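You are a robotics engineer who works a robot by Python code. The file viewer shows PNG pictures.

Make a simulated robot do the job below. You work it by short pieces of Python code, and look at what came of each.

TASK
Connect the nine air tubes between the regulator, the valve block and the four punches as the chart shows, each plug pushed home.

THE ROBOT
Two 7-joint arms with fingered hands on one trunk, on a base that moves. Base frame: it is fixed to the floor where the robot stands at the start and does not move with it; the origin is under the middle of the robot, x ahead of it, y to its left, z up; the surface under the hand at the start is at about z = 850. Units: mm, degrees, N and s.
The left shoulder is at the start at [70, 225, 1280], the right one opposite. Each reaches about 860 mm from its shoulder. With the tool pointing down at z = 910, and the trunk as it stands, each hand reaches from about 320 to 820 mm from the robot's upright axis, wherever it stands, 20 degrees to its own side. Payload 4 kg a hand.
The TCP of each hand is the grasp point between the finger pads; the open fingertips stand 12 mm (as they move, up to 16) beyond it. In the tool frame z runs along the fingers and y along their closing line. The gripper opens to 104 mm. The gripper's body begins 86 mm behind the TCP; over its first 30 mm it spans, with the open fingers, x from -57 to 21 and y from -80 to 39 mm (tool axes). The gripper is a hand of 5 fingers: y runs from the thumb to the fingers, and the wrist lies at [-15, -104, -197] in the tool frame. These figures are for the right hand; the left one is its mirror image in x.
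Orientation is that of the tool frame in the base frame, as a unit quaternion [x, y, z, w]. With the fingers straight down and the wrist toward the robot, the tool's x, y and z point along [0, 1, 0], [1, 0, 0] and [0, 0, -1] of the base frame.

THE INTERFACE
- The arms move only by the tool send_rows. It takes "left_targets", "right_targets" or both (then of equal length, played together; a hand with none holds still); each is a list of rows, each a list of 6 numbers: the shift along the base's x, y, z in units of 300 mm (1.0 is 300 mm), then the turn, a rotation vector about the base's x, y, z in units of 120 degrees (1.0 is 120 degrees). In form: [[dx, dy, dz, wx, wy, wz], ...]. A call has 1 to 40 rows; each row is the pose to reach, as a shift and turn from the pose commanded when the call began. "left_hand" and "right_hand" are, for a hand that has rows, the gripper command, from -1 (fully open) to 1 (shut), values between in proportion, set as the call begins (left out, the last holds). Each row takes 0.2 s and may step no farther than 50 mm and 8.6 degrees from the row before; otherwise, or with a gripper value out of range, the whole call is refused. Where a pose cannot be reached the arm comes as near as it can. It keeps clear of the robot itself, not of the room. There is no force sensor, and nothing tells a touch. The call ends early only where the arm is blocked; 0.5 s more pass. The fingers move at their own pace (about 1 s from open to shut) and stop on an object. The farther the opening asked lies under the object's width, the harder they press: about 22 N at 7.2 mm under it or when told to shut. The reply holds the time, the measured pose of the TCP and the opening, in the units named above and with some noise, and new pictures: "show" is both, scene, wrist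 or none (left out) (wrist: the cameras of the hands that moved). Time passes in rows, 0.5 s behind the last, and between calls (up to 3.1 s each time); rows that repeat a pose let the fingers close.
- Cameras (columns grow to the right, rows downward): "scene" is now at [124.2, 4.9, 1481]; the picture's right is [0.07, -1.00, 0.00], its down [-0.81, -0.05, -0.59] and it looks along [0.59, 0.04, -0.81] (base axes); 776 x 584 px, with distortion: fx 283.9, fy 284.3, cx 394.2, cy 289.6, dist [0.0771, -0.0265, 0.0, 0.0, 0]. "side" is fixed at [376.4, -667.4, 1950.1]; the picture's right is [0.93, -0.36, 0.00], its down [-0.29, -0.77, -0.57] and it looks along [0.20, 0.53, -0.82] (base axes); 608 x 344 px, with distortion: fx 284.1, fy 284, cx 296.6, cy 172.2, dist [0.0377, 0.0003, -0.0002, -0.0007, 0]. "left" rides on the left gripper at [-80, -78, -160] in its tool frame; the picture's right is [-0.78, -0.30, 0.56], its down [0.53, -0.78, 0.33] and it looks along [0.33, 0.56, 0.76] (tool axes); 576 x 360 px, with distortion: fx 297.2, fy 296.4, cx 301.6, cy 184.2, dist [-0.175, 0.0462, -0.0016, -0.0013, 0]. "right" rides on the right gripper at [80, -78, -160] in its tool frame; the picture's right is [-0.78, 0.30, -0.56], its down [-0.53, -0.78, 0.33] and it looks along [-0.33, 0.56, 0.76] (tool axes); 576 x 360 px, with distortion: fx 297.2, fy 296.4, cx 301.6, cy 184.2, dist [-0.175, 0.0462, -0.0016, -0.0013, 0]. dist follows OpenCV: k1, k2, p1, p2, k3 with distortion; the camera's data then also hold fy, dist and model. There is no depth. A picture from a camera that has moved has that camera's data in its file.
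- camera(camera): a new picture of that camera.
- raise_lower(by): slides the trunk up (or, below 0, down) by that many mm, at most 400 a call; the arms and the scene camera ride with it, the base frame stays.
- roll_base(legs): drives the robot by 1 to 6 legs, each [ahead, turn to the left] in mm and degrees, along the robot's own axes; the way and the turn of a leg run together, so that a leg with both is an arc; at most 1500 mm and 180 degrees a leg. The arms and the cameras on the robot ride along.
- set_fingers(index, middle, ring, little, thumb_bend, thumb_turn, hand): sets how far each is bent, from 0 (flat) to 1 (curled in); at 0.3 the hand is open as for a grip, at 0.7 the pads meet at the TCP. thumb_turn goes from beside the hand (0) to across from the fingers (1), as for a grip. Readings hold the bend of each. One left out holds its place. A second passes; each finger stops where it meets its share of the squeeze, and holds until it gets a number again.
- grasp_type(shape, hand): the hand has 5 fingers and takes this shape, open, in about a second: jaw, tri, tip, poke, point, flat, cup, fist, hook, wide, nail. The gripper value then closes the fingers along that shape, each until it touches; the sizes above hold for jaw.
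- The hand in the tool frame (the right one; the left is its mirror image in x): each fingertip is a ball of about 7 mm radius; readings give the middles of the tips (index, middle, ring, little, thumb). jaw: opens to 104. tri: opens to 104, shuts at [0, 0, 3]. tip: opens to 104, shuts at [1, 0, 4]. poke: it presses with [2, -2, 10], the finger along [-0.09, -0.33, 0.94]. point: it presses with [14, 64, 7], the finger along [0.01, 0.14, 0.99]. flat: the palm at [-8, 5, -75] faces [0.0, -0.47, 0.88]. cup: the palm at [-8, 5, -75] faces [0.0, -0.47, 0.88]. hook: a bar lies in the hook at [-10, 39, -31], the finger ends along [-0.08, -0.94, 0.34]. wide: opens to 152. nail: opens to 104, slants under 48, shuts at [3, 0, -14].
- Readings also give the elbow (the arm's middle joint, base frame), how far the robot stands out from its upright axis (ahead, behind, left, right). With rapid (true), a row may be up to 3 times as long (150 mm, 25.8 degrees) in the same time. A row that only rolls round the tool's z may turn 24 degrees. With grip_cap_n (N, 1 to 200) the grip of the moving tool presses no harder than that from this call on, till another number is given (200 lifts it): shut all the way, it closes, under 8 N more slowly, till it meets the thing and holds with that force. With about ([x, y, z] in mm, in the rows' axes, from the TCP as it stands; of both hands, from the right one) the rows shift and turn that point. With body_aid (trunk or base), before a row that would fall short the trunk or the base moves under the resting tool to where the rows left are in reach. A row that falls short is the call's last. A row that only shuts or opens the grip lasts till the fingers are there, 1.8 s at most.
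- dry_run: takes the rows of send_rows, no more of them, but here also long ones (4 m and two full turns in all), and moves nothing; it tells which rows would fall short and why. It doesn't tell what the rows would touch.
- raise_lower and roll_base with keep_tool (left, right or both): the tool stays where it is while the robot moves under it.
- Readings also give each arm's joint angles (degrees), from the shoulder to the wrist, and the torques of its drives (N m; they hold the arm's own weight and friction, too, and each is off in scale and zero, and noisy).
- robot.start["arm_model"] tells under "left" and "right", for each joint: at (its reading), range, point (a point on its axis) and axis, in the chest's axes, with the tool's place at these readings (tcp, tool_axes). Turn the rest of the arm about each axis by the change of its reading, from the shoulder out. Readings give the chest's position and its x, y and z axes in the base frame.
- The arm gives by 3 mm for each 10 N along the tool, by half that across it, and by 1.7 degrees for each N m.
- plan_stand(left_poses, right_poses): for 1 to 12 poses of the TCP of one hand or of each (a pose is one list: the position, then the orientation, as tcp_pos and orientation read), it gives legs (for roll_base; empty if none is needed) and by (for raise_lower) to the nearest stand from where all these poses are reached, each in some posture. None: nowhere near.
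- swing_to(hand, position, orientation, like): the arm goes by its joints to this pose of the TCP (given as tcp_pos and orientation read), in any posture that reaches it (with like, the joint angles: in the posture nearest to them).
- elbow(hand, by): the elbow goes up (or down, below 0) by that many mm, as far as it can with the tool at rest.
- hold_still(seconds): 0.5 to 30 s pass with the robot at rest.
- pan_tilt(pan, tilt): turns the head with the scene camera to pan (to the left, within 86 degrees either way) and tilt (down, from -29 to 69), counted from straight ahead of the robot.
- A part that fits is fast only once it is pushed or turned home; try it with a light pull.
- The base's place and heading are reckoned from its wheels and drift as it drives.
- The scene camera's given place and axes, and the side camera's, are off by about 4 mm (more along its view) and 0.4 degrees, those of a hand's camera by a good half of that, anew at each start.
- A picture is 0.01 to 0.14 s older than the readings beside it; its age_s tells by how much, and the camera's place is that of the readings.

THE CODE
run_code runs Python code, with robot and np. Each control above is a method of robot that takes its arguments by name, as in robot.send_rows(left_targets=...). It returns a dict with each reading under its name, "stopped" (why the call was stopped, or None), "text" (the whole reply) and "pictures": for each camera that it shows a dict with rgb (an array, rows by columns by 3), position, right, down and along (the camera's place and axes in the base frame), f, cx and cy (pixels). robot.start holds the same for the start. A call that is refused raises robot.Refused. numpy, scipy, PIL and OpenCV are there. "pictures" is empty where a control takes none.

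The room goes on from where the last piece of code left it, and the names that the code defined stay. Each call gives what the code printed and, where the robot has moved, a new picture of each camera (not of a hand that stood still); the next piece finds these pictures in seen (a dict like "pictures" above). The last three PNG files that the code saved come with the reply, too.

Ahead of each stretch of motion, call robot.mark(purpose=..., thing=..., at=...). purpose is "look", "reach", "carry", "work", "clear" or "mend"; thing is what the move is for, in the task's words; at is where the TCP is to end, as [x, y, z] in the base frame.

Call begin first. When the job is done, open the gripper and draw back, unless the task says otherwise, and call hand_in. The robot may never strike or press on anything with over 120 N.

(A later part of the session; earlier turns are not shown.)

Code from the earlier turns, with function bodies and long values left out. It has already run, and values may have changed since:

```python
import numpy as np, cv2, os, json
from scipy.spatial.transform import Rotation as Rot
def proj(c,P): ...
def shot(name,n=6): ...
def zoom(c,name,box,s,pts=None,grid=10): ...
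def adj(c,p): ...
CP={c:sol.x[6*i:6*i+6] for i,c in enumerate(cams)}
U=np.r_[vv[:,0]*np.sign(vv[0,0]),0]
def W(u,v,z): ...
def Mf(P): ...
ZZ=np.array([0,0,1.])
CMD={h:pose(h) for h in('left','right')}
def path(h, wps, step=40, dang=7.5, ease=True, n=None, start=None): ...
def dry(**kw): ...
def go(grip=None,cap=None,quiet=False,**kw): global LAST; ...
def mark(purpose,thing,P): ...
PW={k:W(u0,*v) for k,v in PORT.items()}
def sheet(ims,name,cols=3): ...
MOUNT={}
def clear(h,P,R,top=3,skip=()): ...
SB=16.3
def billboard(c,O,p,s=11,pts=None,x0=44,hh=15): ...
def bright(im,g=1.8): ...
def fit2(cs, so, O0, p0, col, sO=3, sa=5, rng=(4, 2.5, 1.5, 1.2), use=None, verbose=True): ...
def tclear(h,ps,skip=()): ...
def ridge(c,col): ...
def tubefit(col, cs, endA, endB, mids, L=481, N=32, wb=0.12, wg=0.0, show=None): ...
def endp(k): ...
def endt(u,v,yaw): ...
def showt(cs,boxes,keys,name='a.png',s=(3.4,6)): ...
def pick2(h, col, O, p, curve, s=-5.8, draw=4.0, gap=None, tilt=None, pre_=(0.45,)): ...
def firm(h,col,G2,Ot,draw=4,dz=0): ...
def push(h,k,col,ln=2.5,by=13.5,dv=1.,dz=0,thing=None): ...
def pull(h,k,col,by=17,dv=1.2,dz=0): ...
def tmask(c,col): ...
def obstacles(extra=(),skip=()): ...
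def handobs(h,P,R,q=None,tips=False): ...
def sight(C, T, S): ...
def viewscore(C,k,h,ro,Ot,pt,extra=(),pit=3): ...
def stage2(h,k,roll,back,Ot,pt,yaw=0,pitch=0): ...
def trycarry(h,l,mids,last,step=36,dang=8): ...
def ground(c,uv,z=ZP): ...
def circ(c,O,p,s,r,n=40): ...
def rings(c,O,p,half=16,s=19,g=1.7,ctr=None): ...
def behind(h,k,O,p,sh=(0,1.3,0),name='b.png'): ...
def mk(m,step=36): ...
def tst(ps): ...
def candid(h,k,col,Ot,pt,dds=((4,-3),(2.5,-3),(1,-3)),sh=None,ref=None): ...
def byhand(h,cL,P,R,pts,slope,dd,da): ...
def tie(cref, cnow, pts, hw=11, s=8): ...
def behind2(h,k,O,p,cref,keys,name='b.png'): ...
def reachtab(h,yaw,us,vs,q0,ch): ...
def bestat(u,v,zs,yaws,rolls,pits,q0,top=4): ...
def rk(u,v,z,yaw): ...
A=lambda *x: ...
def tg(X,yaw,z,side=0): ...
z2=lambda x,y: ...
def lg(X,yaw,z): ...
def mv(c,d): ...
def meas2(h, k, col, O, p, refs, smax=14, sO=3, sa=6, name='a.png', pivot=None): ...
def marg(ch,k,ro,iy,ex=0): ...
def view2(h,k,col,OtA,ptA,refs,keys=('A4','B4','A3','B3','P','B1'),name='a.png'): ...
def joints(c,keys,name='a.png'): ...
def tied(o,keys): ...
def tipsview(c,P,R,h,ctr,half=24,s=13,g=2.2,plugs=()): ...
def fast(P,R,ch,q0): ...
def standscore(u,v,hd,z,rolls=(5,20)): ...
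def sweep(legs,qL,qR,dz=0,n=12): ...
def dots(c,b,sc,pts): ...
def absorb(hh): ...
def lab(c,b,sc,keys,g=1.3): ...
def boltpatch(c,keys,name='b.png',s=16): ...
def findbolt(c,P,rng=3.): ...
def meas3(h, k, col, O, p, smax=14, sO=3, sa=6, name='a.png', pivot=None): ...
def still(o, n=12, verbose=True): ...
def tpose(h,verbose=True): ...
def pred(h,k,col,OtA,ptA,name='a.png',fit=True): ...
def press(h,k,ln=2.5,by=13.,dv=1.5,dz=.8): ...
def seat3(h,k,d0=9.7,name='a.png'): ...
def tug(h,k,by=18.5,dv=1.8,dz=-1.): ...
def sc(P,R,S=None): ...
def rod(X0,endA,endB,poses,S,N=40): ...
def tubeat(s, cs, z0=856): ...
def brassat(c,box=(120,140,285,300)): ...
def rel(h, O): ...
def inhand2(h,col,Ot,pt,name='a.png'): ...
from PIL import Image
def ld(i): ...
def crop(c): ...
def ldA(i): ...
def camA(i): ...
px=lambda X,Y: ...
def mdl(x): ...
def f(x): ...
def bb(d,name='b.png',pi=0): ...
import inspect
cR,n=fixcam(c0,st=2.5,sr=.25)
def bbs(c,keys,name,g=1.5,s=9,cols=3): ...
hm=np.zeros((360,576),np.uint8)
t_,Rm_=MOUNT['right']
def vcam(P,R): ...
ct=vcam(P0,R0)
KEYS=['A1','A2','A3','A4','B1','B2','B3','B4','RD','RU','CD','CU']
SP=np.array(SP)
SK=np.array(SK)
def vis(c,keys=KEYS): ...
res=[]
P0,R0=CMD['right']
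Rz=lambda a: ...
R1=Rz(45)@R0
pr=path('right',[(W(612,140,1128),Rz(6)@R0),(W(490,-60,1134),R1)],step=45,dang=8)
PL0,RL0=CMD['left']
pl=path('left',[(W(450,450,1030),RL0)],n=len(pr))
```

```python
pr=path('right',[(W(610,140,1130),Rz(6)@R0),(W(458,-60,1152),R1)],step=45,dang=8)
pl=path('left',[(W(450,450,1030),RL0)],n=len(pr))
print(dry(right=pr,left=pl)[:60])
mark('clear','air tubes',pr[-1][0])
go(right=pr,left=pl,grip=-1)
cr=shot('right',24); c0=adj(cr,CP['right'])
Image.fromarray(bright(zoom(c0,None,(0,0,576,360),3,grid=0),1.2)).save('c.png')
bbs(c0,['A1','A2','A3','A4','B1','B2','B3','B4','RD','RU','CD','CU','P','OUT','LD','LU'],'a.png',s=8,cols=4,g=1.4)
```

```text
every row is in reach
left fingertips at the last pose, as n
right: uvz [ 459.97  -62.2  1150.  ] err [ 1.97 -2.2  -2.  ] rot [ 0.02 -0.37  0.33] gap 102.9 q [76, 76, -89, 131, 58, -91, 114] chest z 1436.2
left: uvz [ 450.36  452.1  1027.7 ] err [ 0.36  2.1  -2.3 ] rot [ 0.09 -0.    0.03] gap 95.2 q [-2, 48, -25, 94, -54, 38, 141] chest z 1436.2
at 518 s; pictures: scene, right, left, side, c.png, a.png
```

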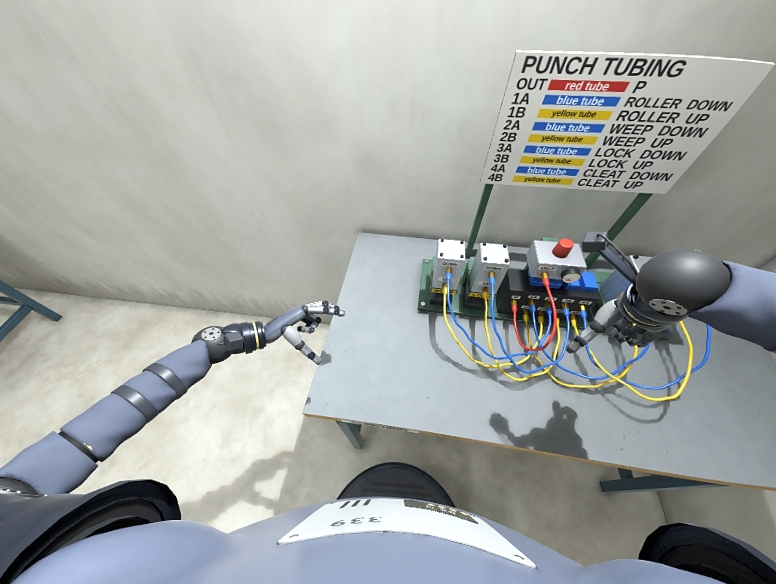

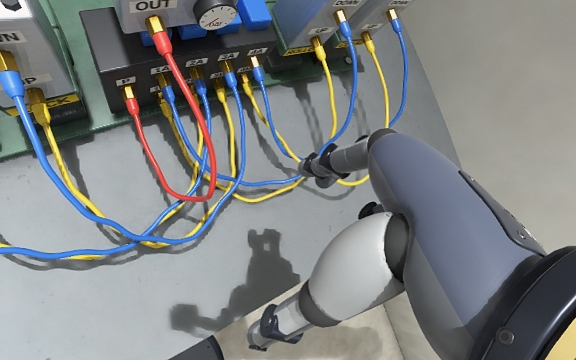

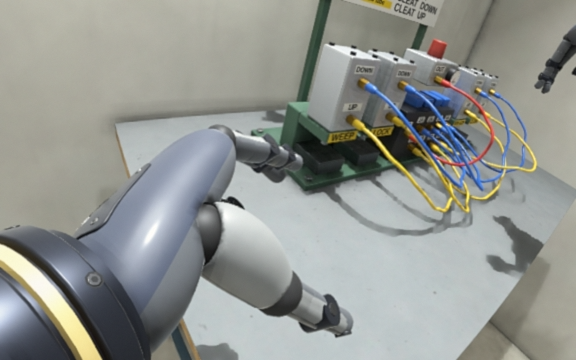

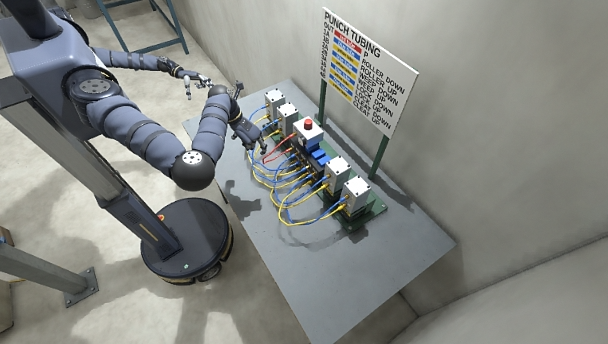

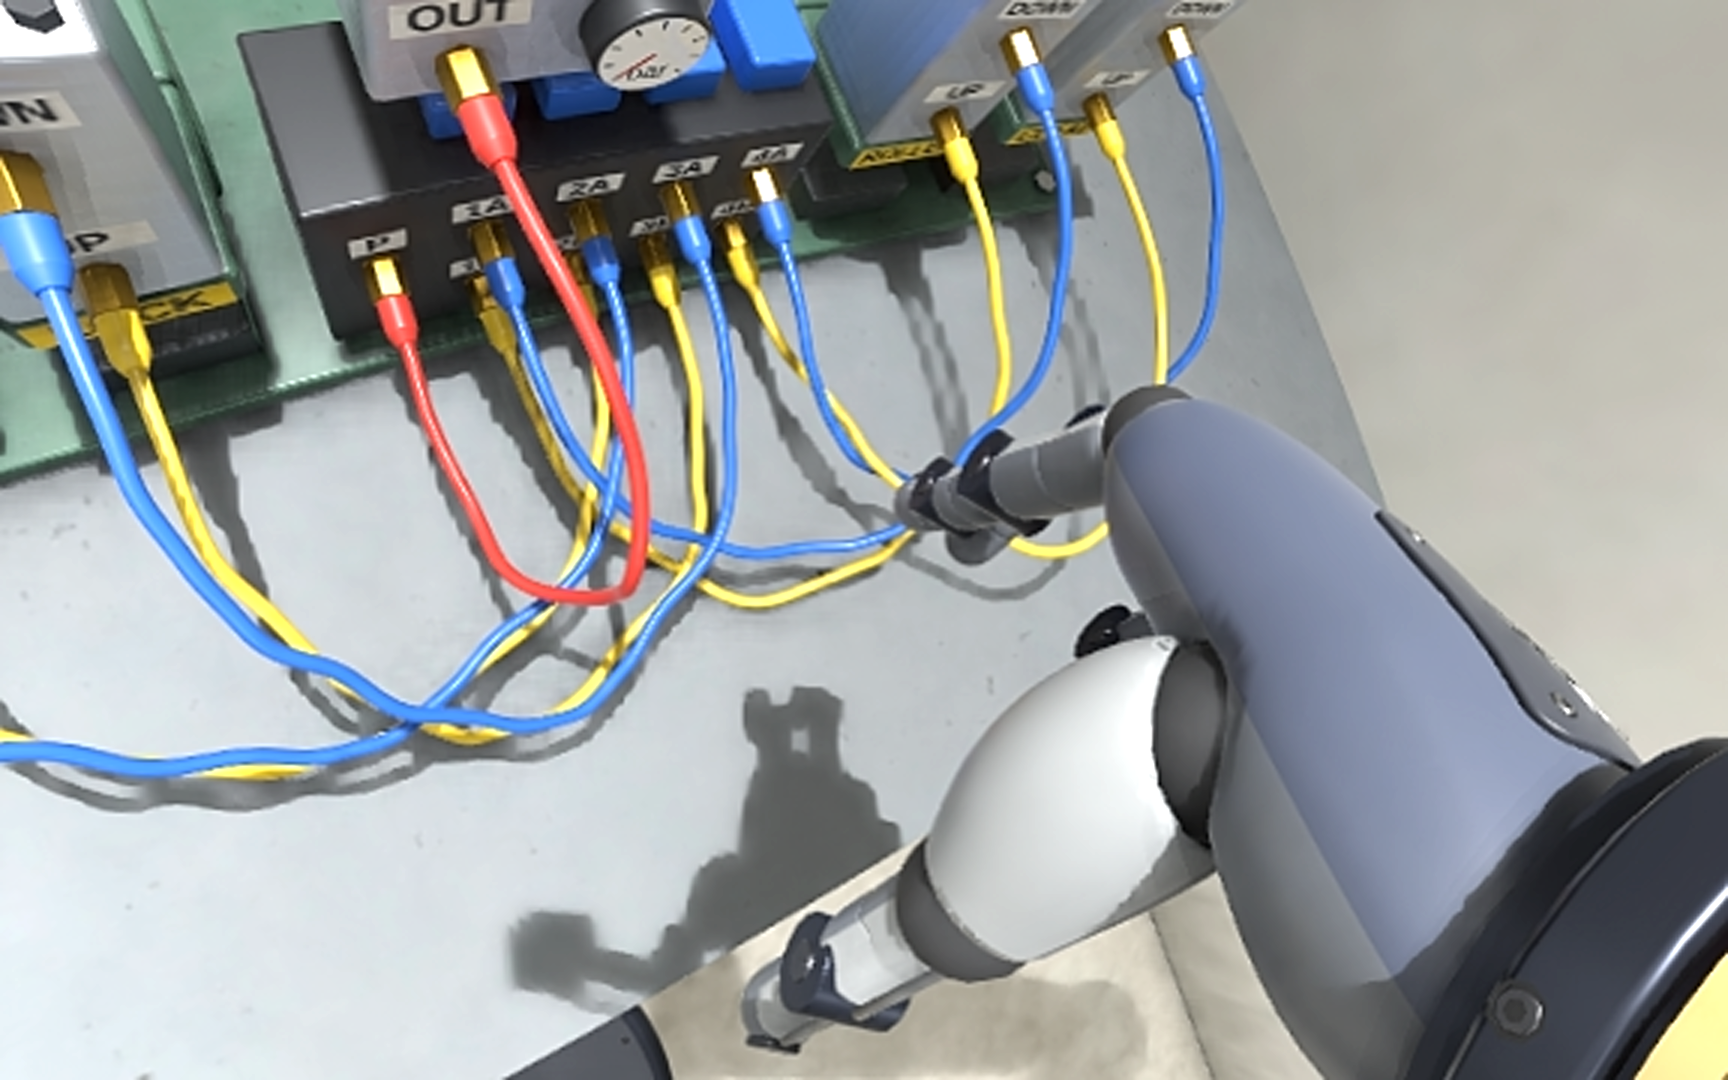

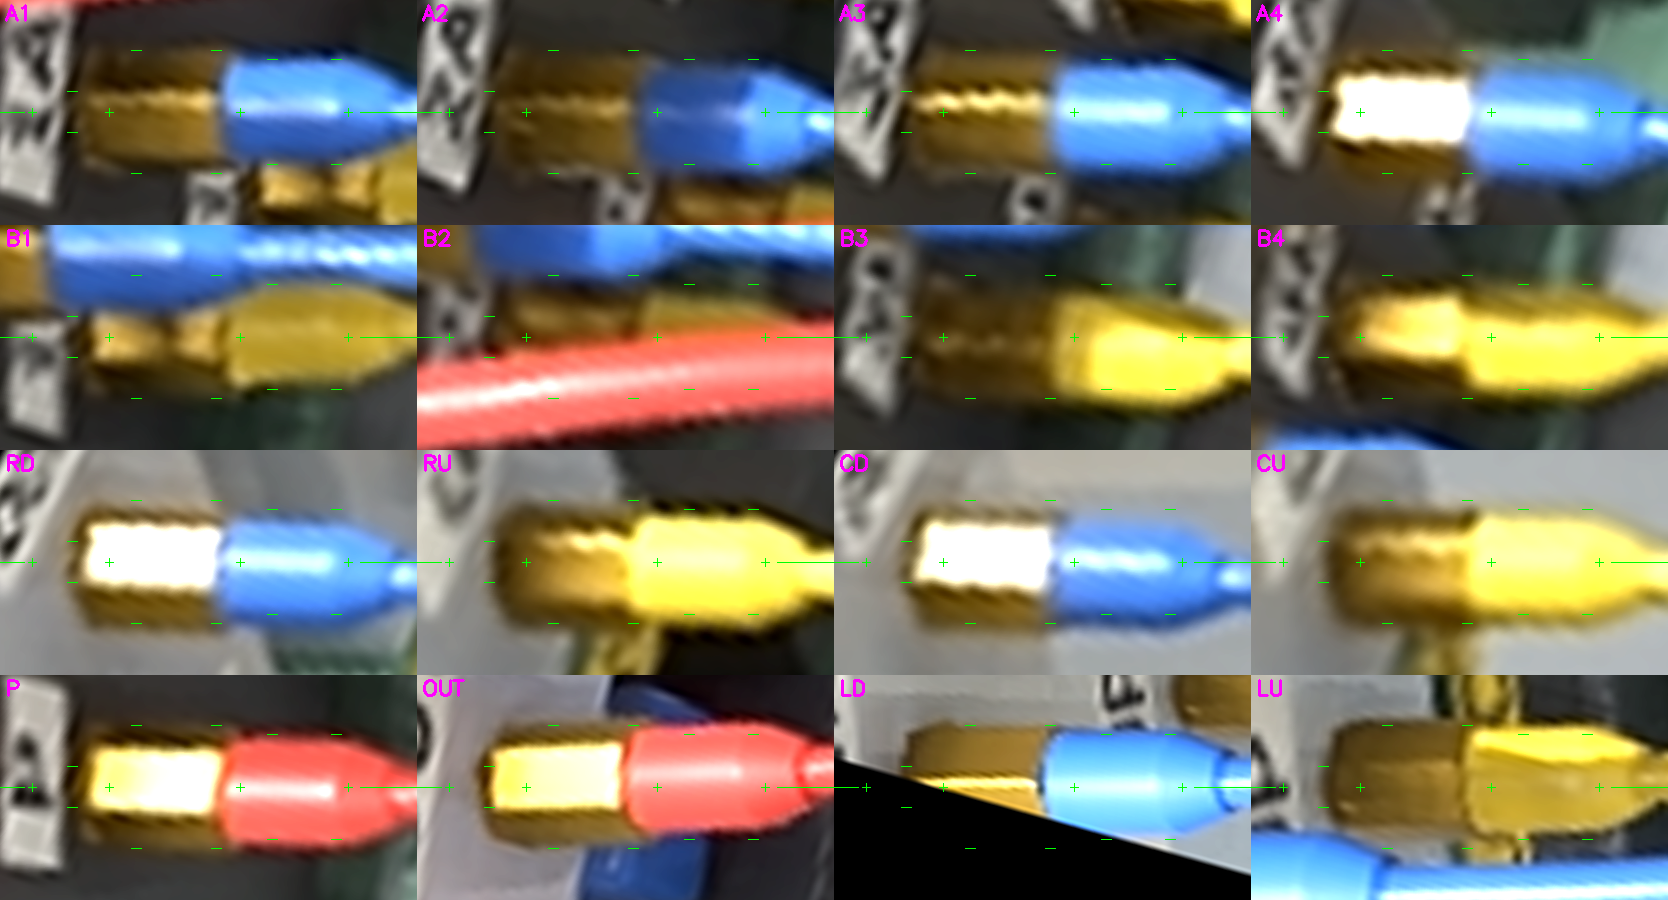

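```python
cr=shot('right',60); c0=adj(cr,CP['right'])
KK=['P','A1','A2','A3','A4','B1','B2','B3','B4','RD','RU','CD','CU','OUT','LU']
ims=[]
for q in ['B1','B3','B4','B2','A1','P']:
    im=bright(billboard(c0,PW[q]-SB*U,U,x0=32,s=15,hh=13),1.6).copy(); cv2.putText(im,q,(5,20),0,.7,(255,0,255),2); ims.append(im)
sheet(ims,'a.png',2)
Image.fromarray(bright(zoom(c0,None,(105,45,285,150),10,grid=0),1.6)).save('b.png')
print(Mf(c0['position']))
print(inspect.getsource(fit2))
```

```text
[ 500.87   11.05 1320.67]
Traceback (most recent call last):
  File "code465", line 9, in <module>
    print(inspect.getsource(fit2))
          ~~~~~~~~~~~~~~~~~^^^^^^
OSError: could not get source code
at 524 s; pictures: a.png, b.png
```

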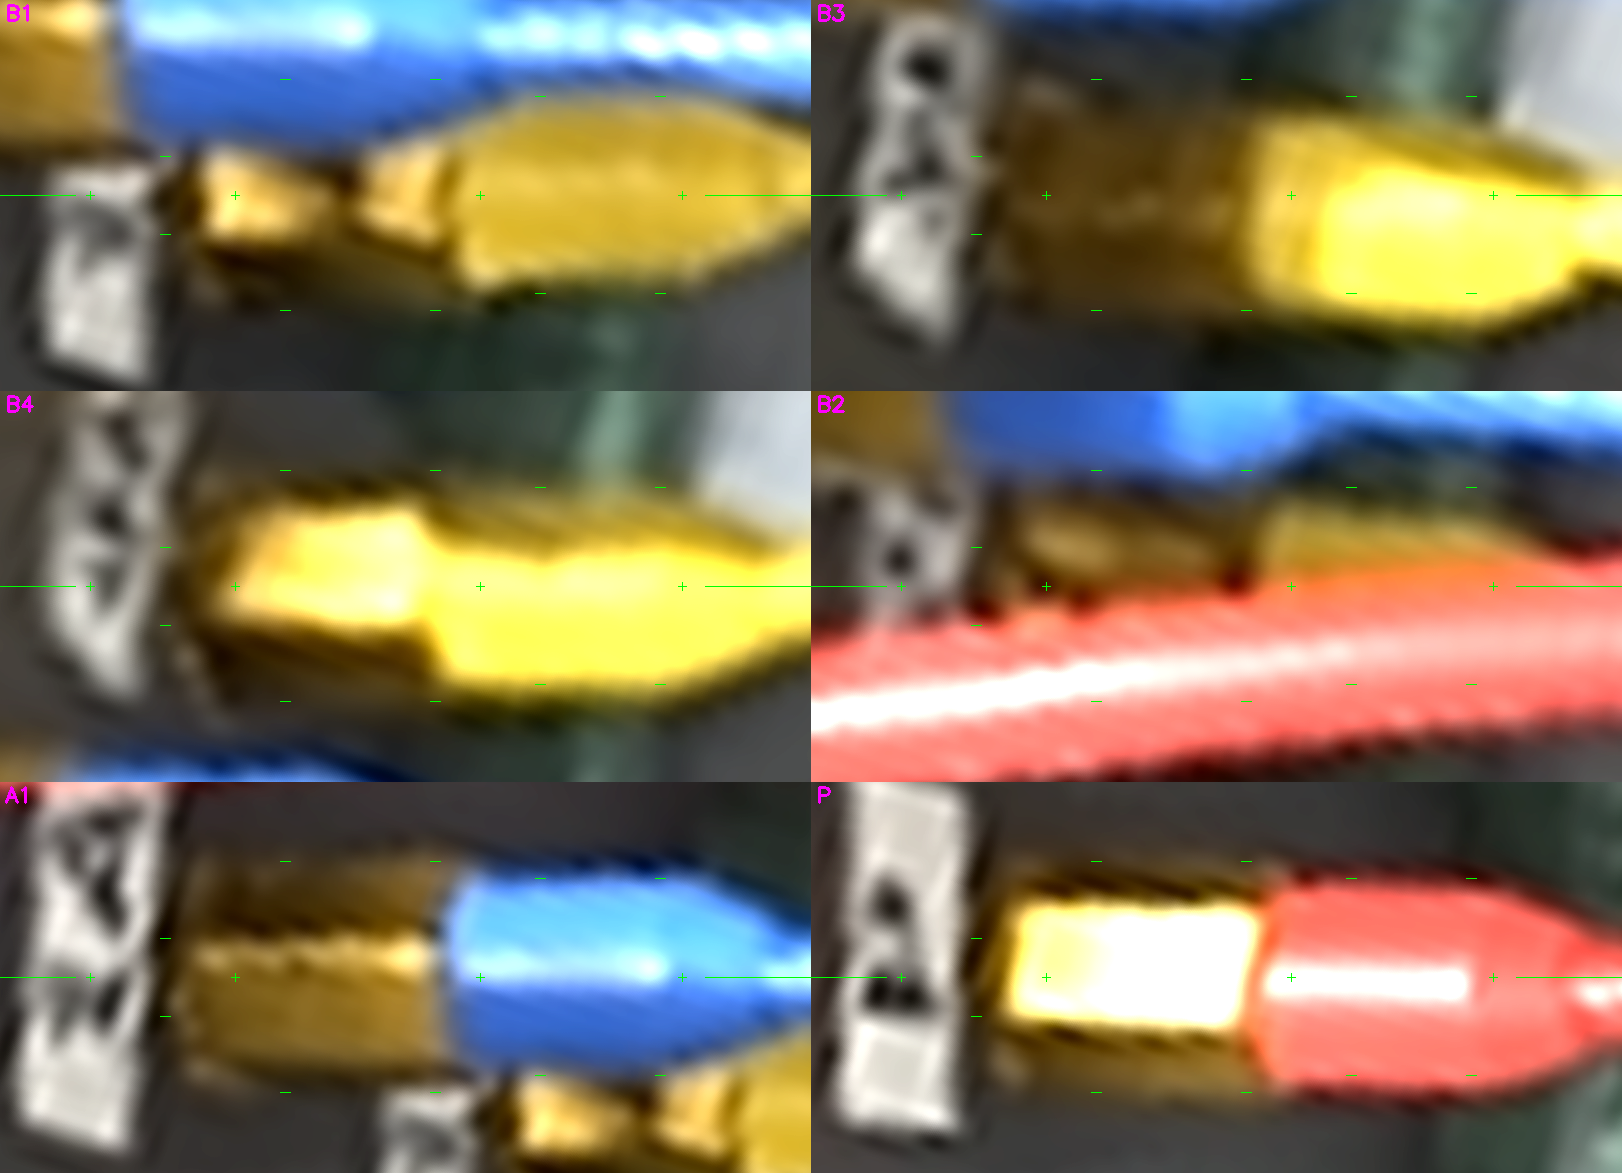

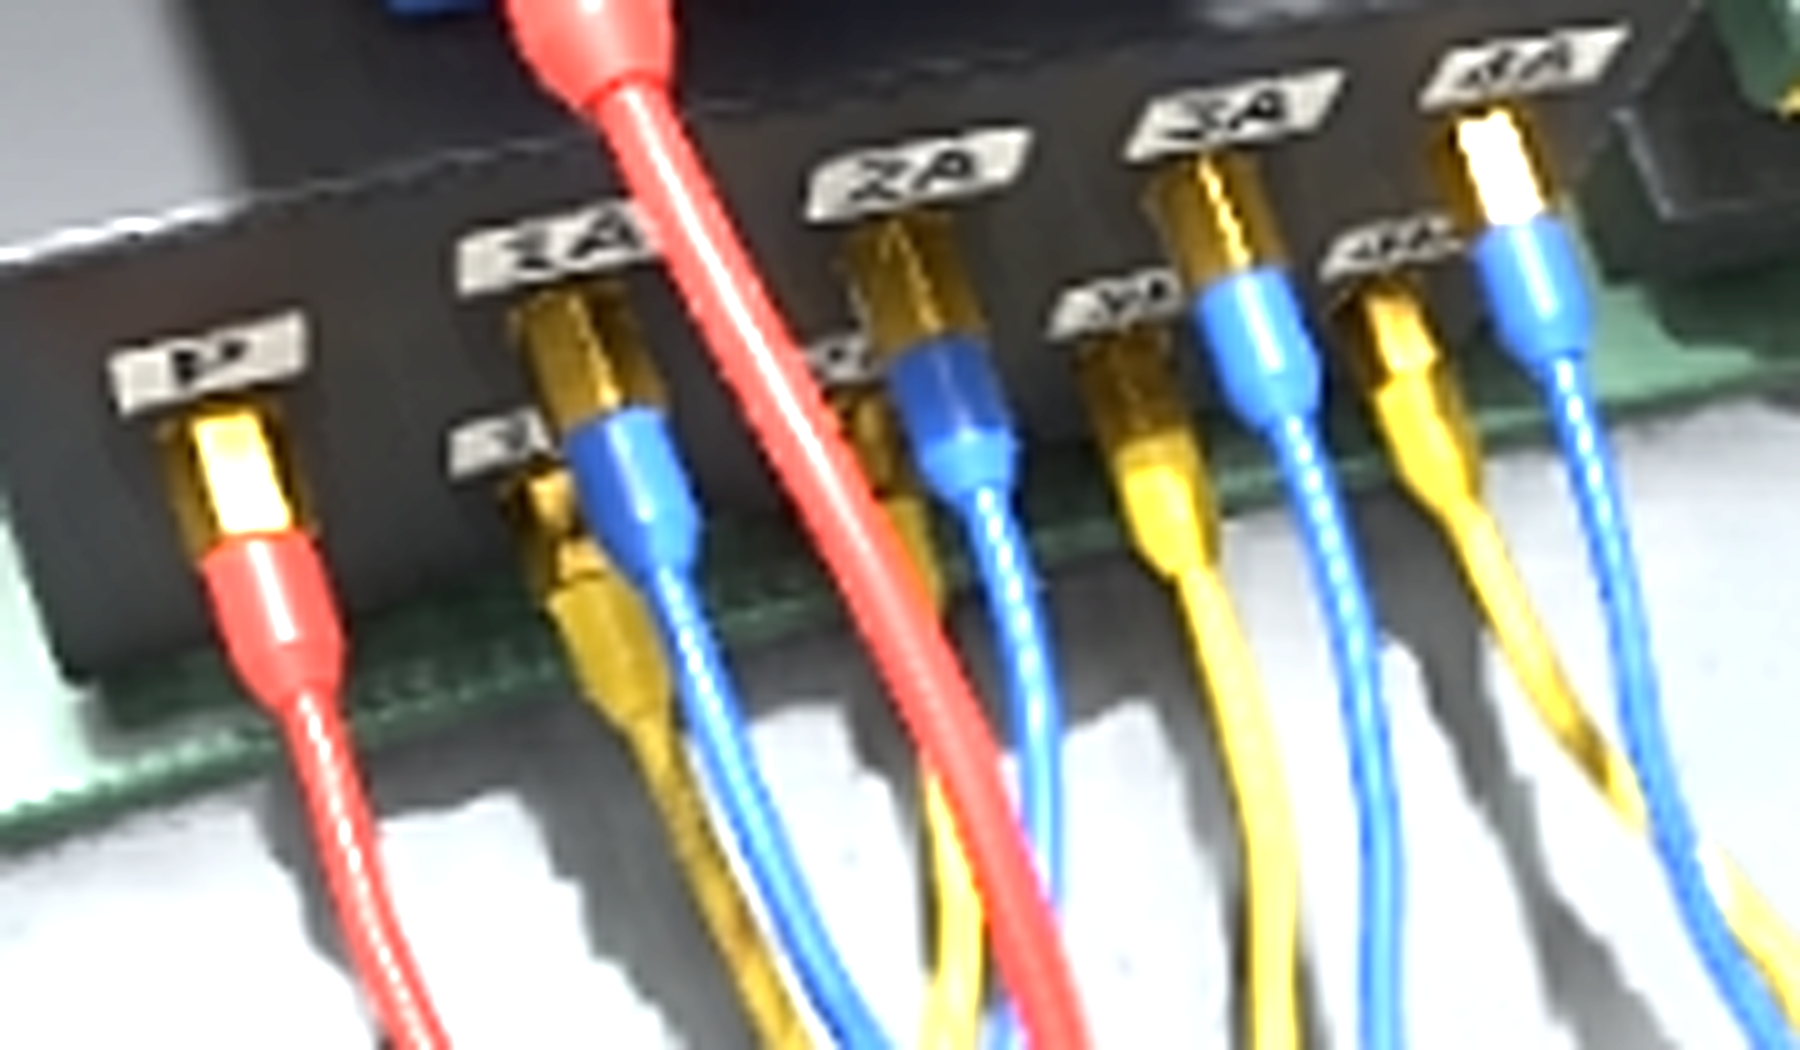

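```python
cs=shot('scene',20); cd=shot('side',30); cl=shot('left',20)
Image.fromarray(bright(zoom(cs,None,(410,230,730,420),5.5,grid=0),1.15)).save('a.png')
Image.fromarray(bright(zoom(cd,None,(235,80,395,240),8,grid=0),1.15)).save('b.png')
Image.fromarray(bright(zoom(cl,None,(320,30,560,230),7,grid=0),1.2)).save('c.png')
```

```text
at 530 s; pictures: a.png, b.png, c.png
```

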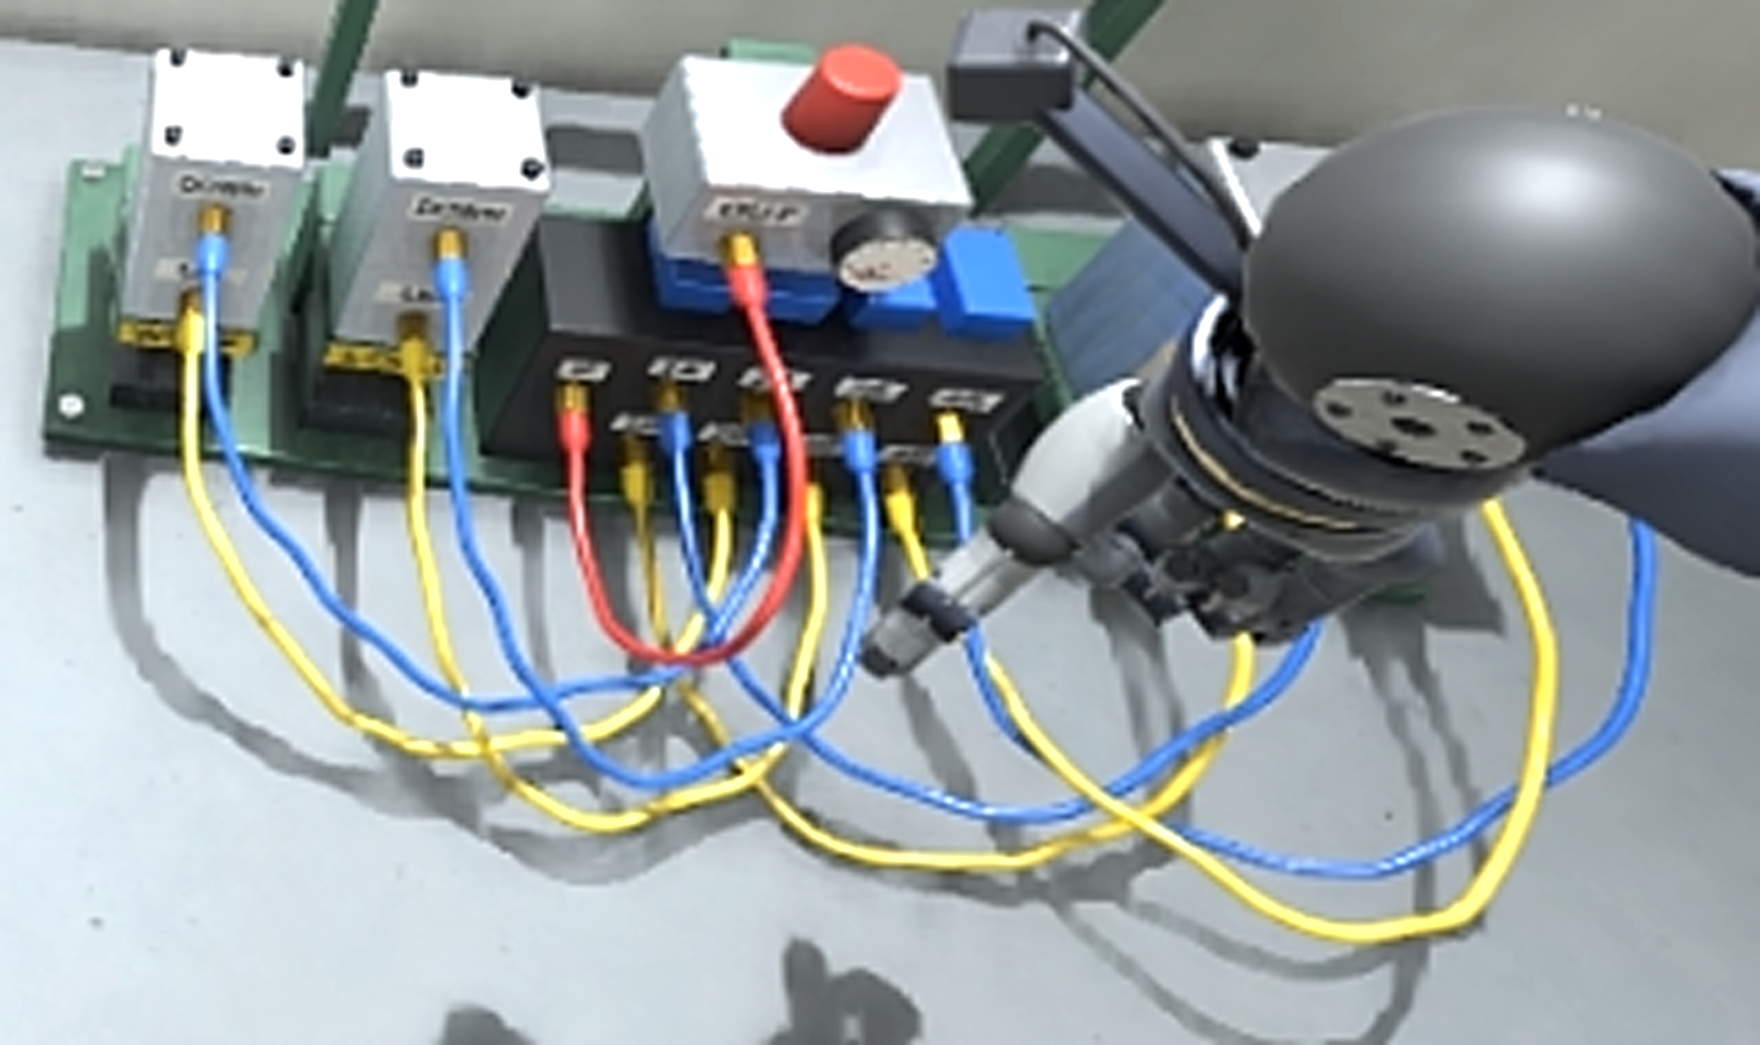

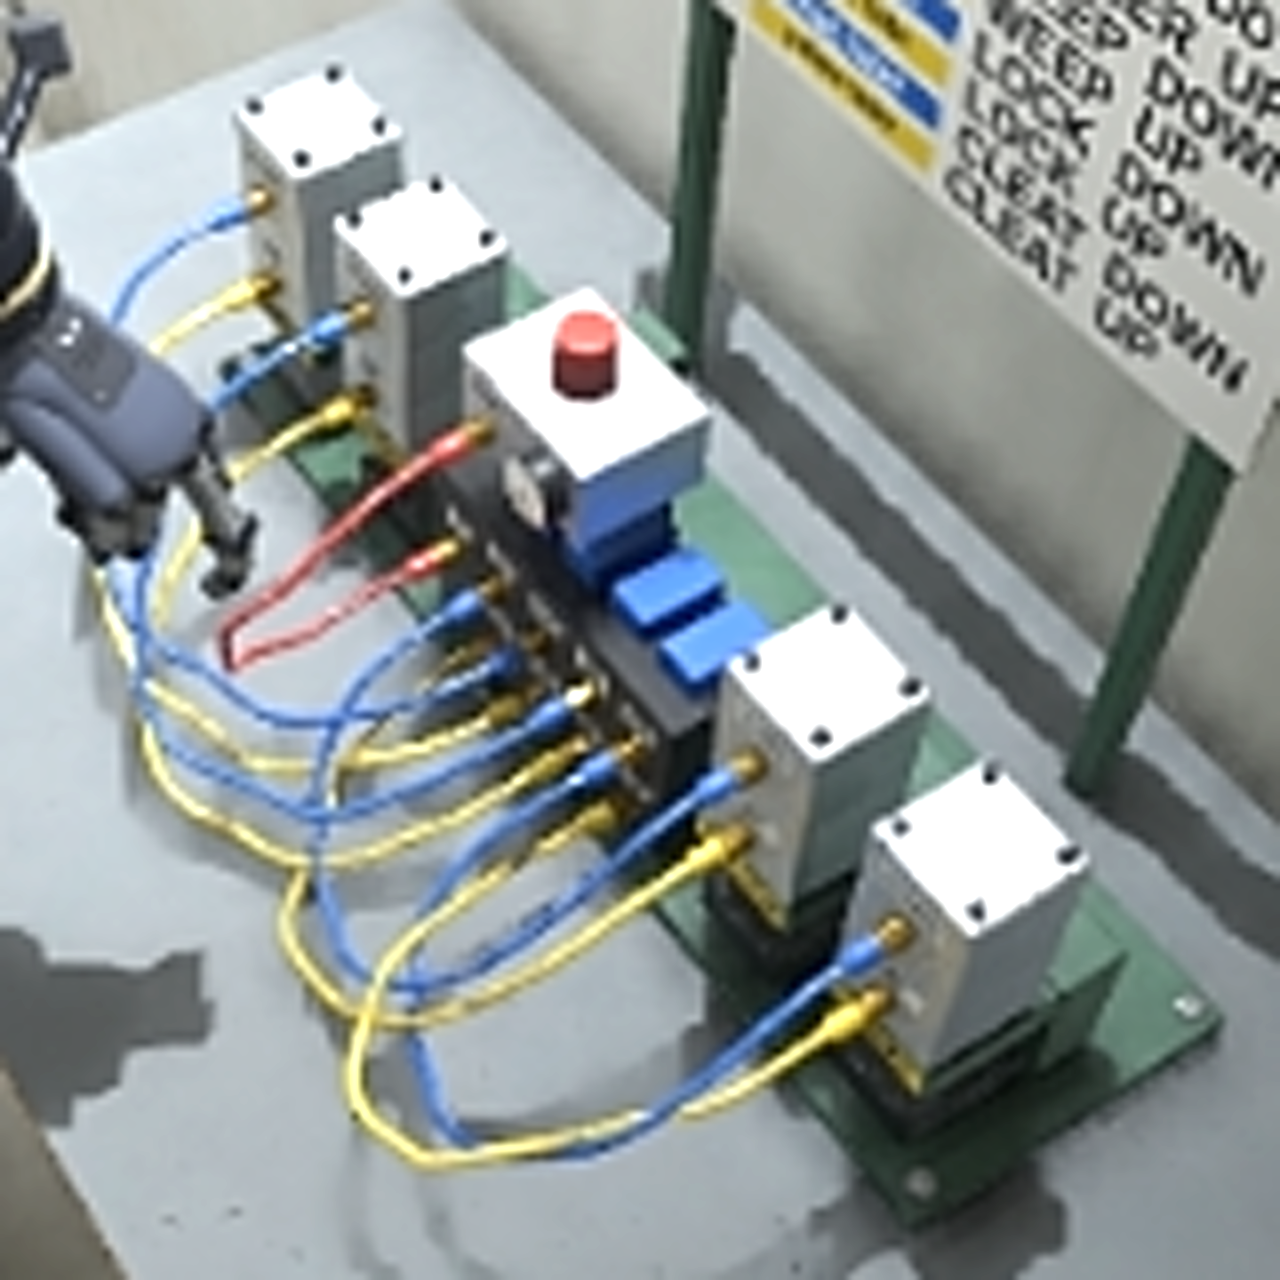

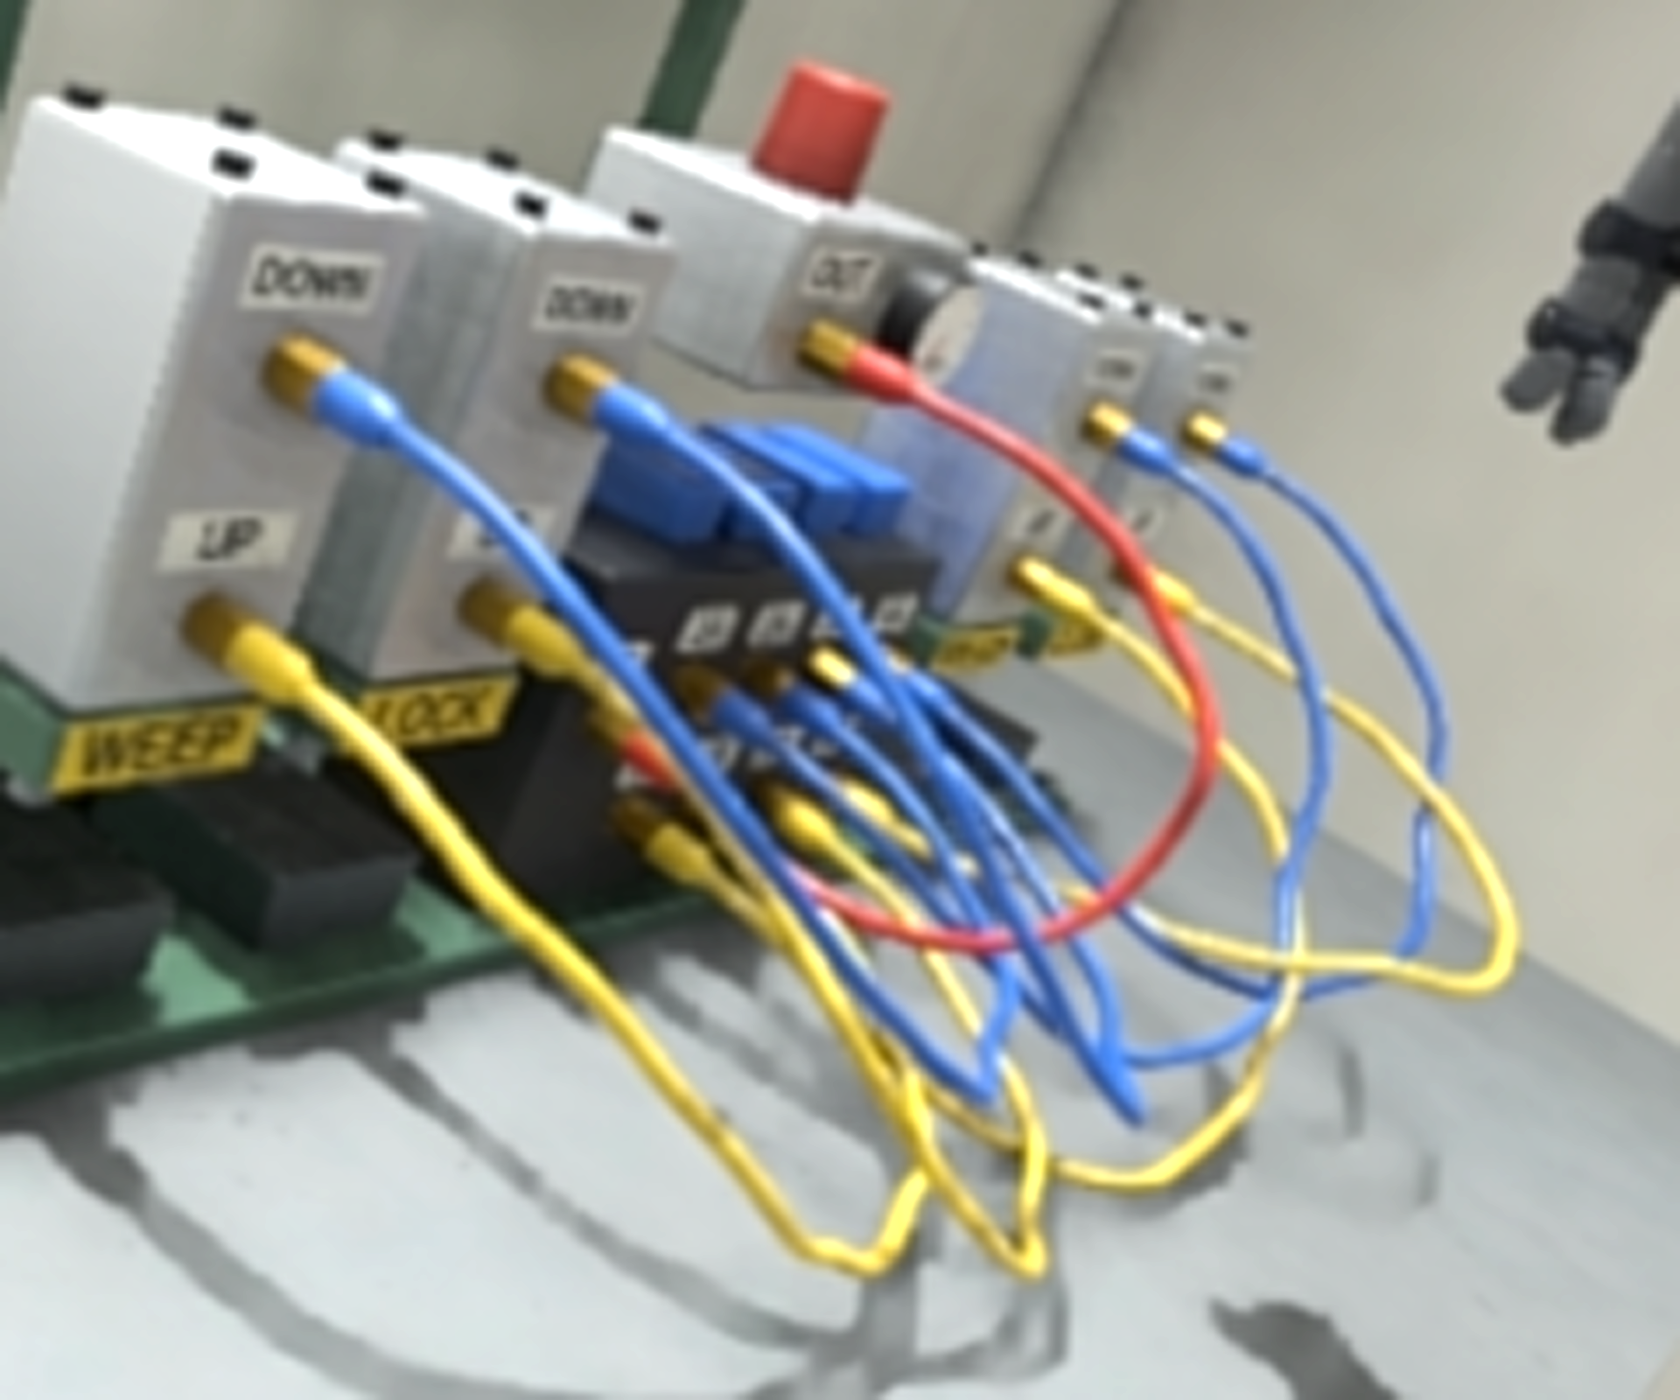

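Request:
hand_in()

```text
Handed in.
```

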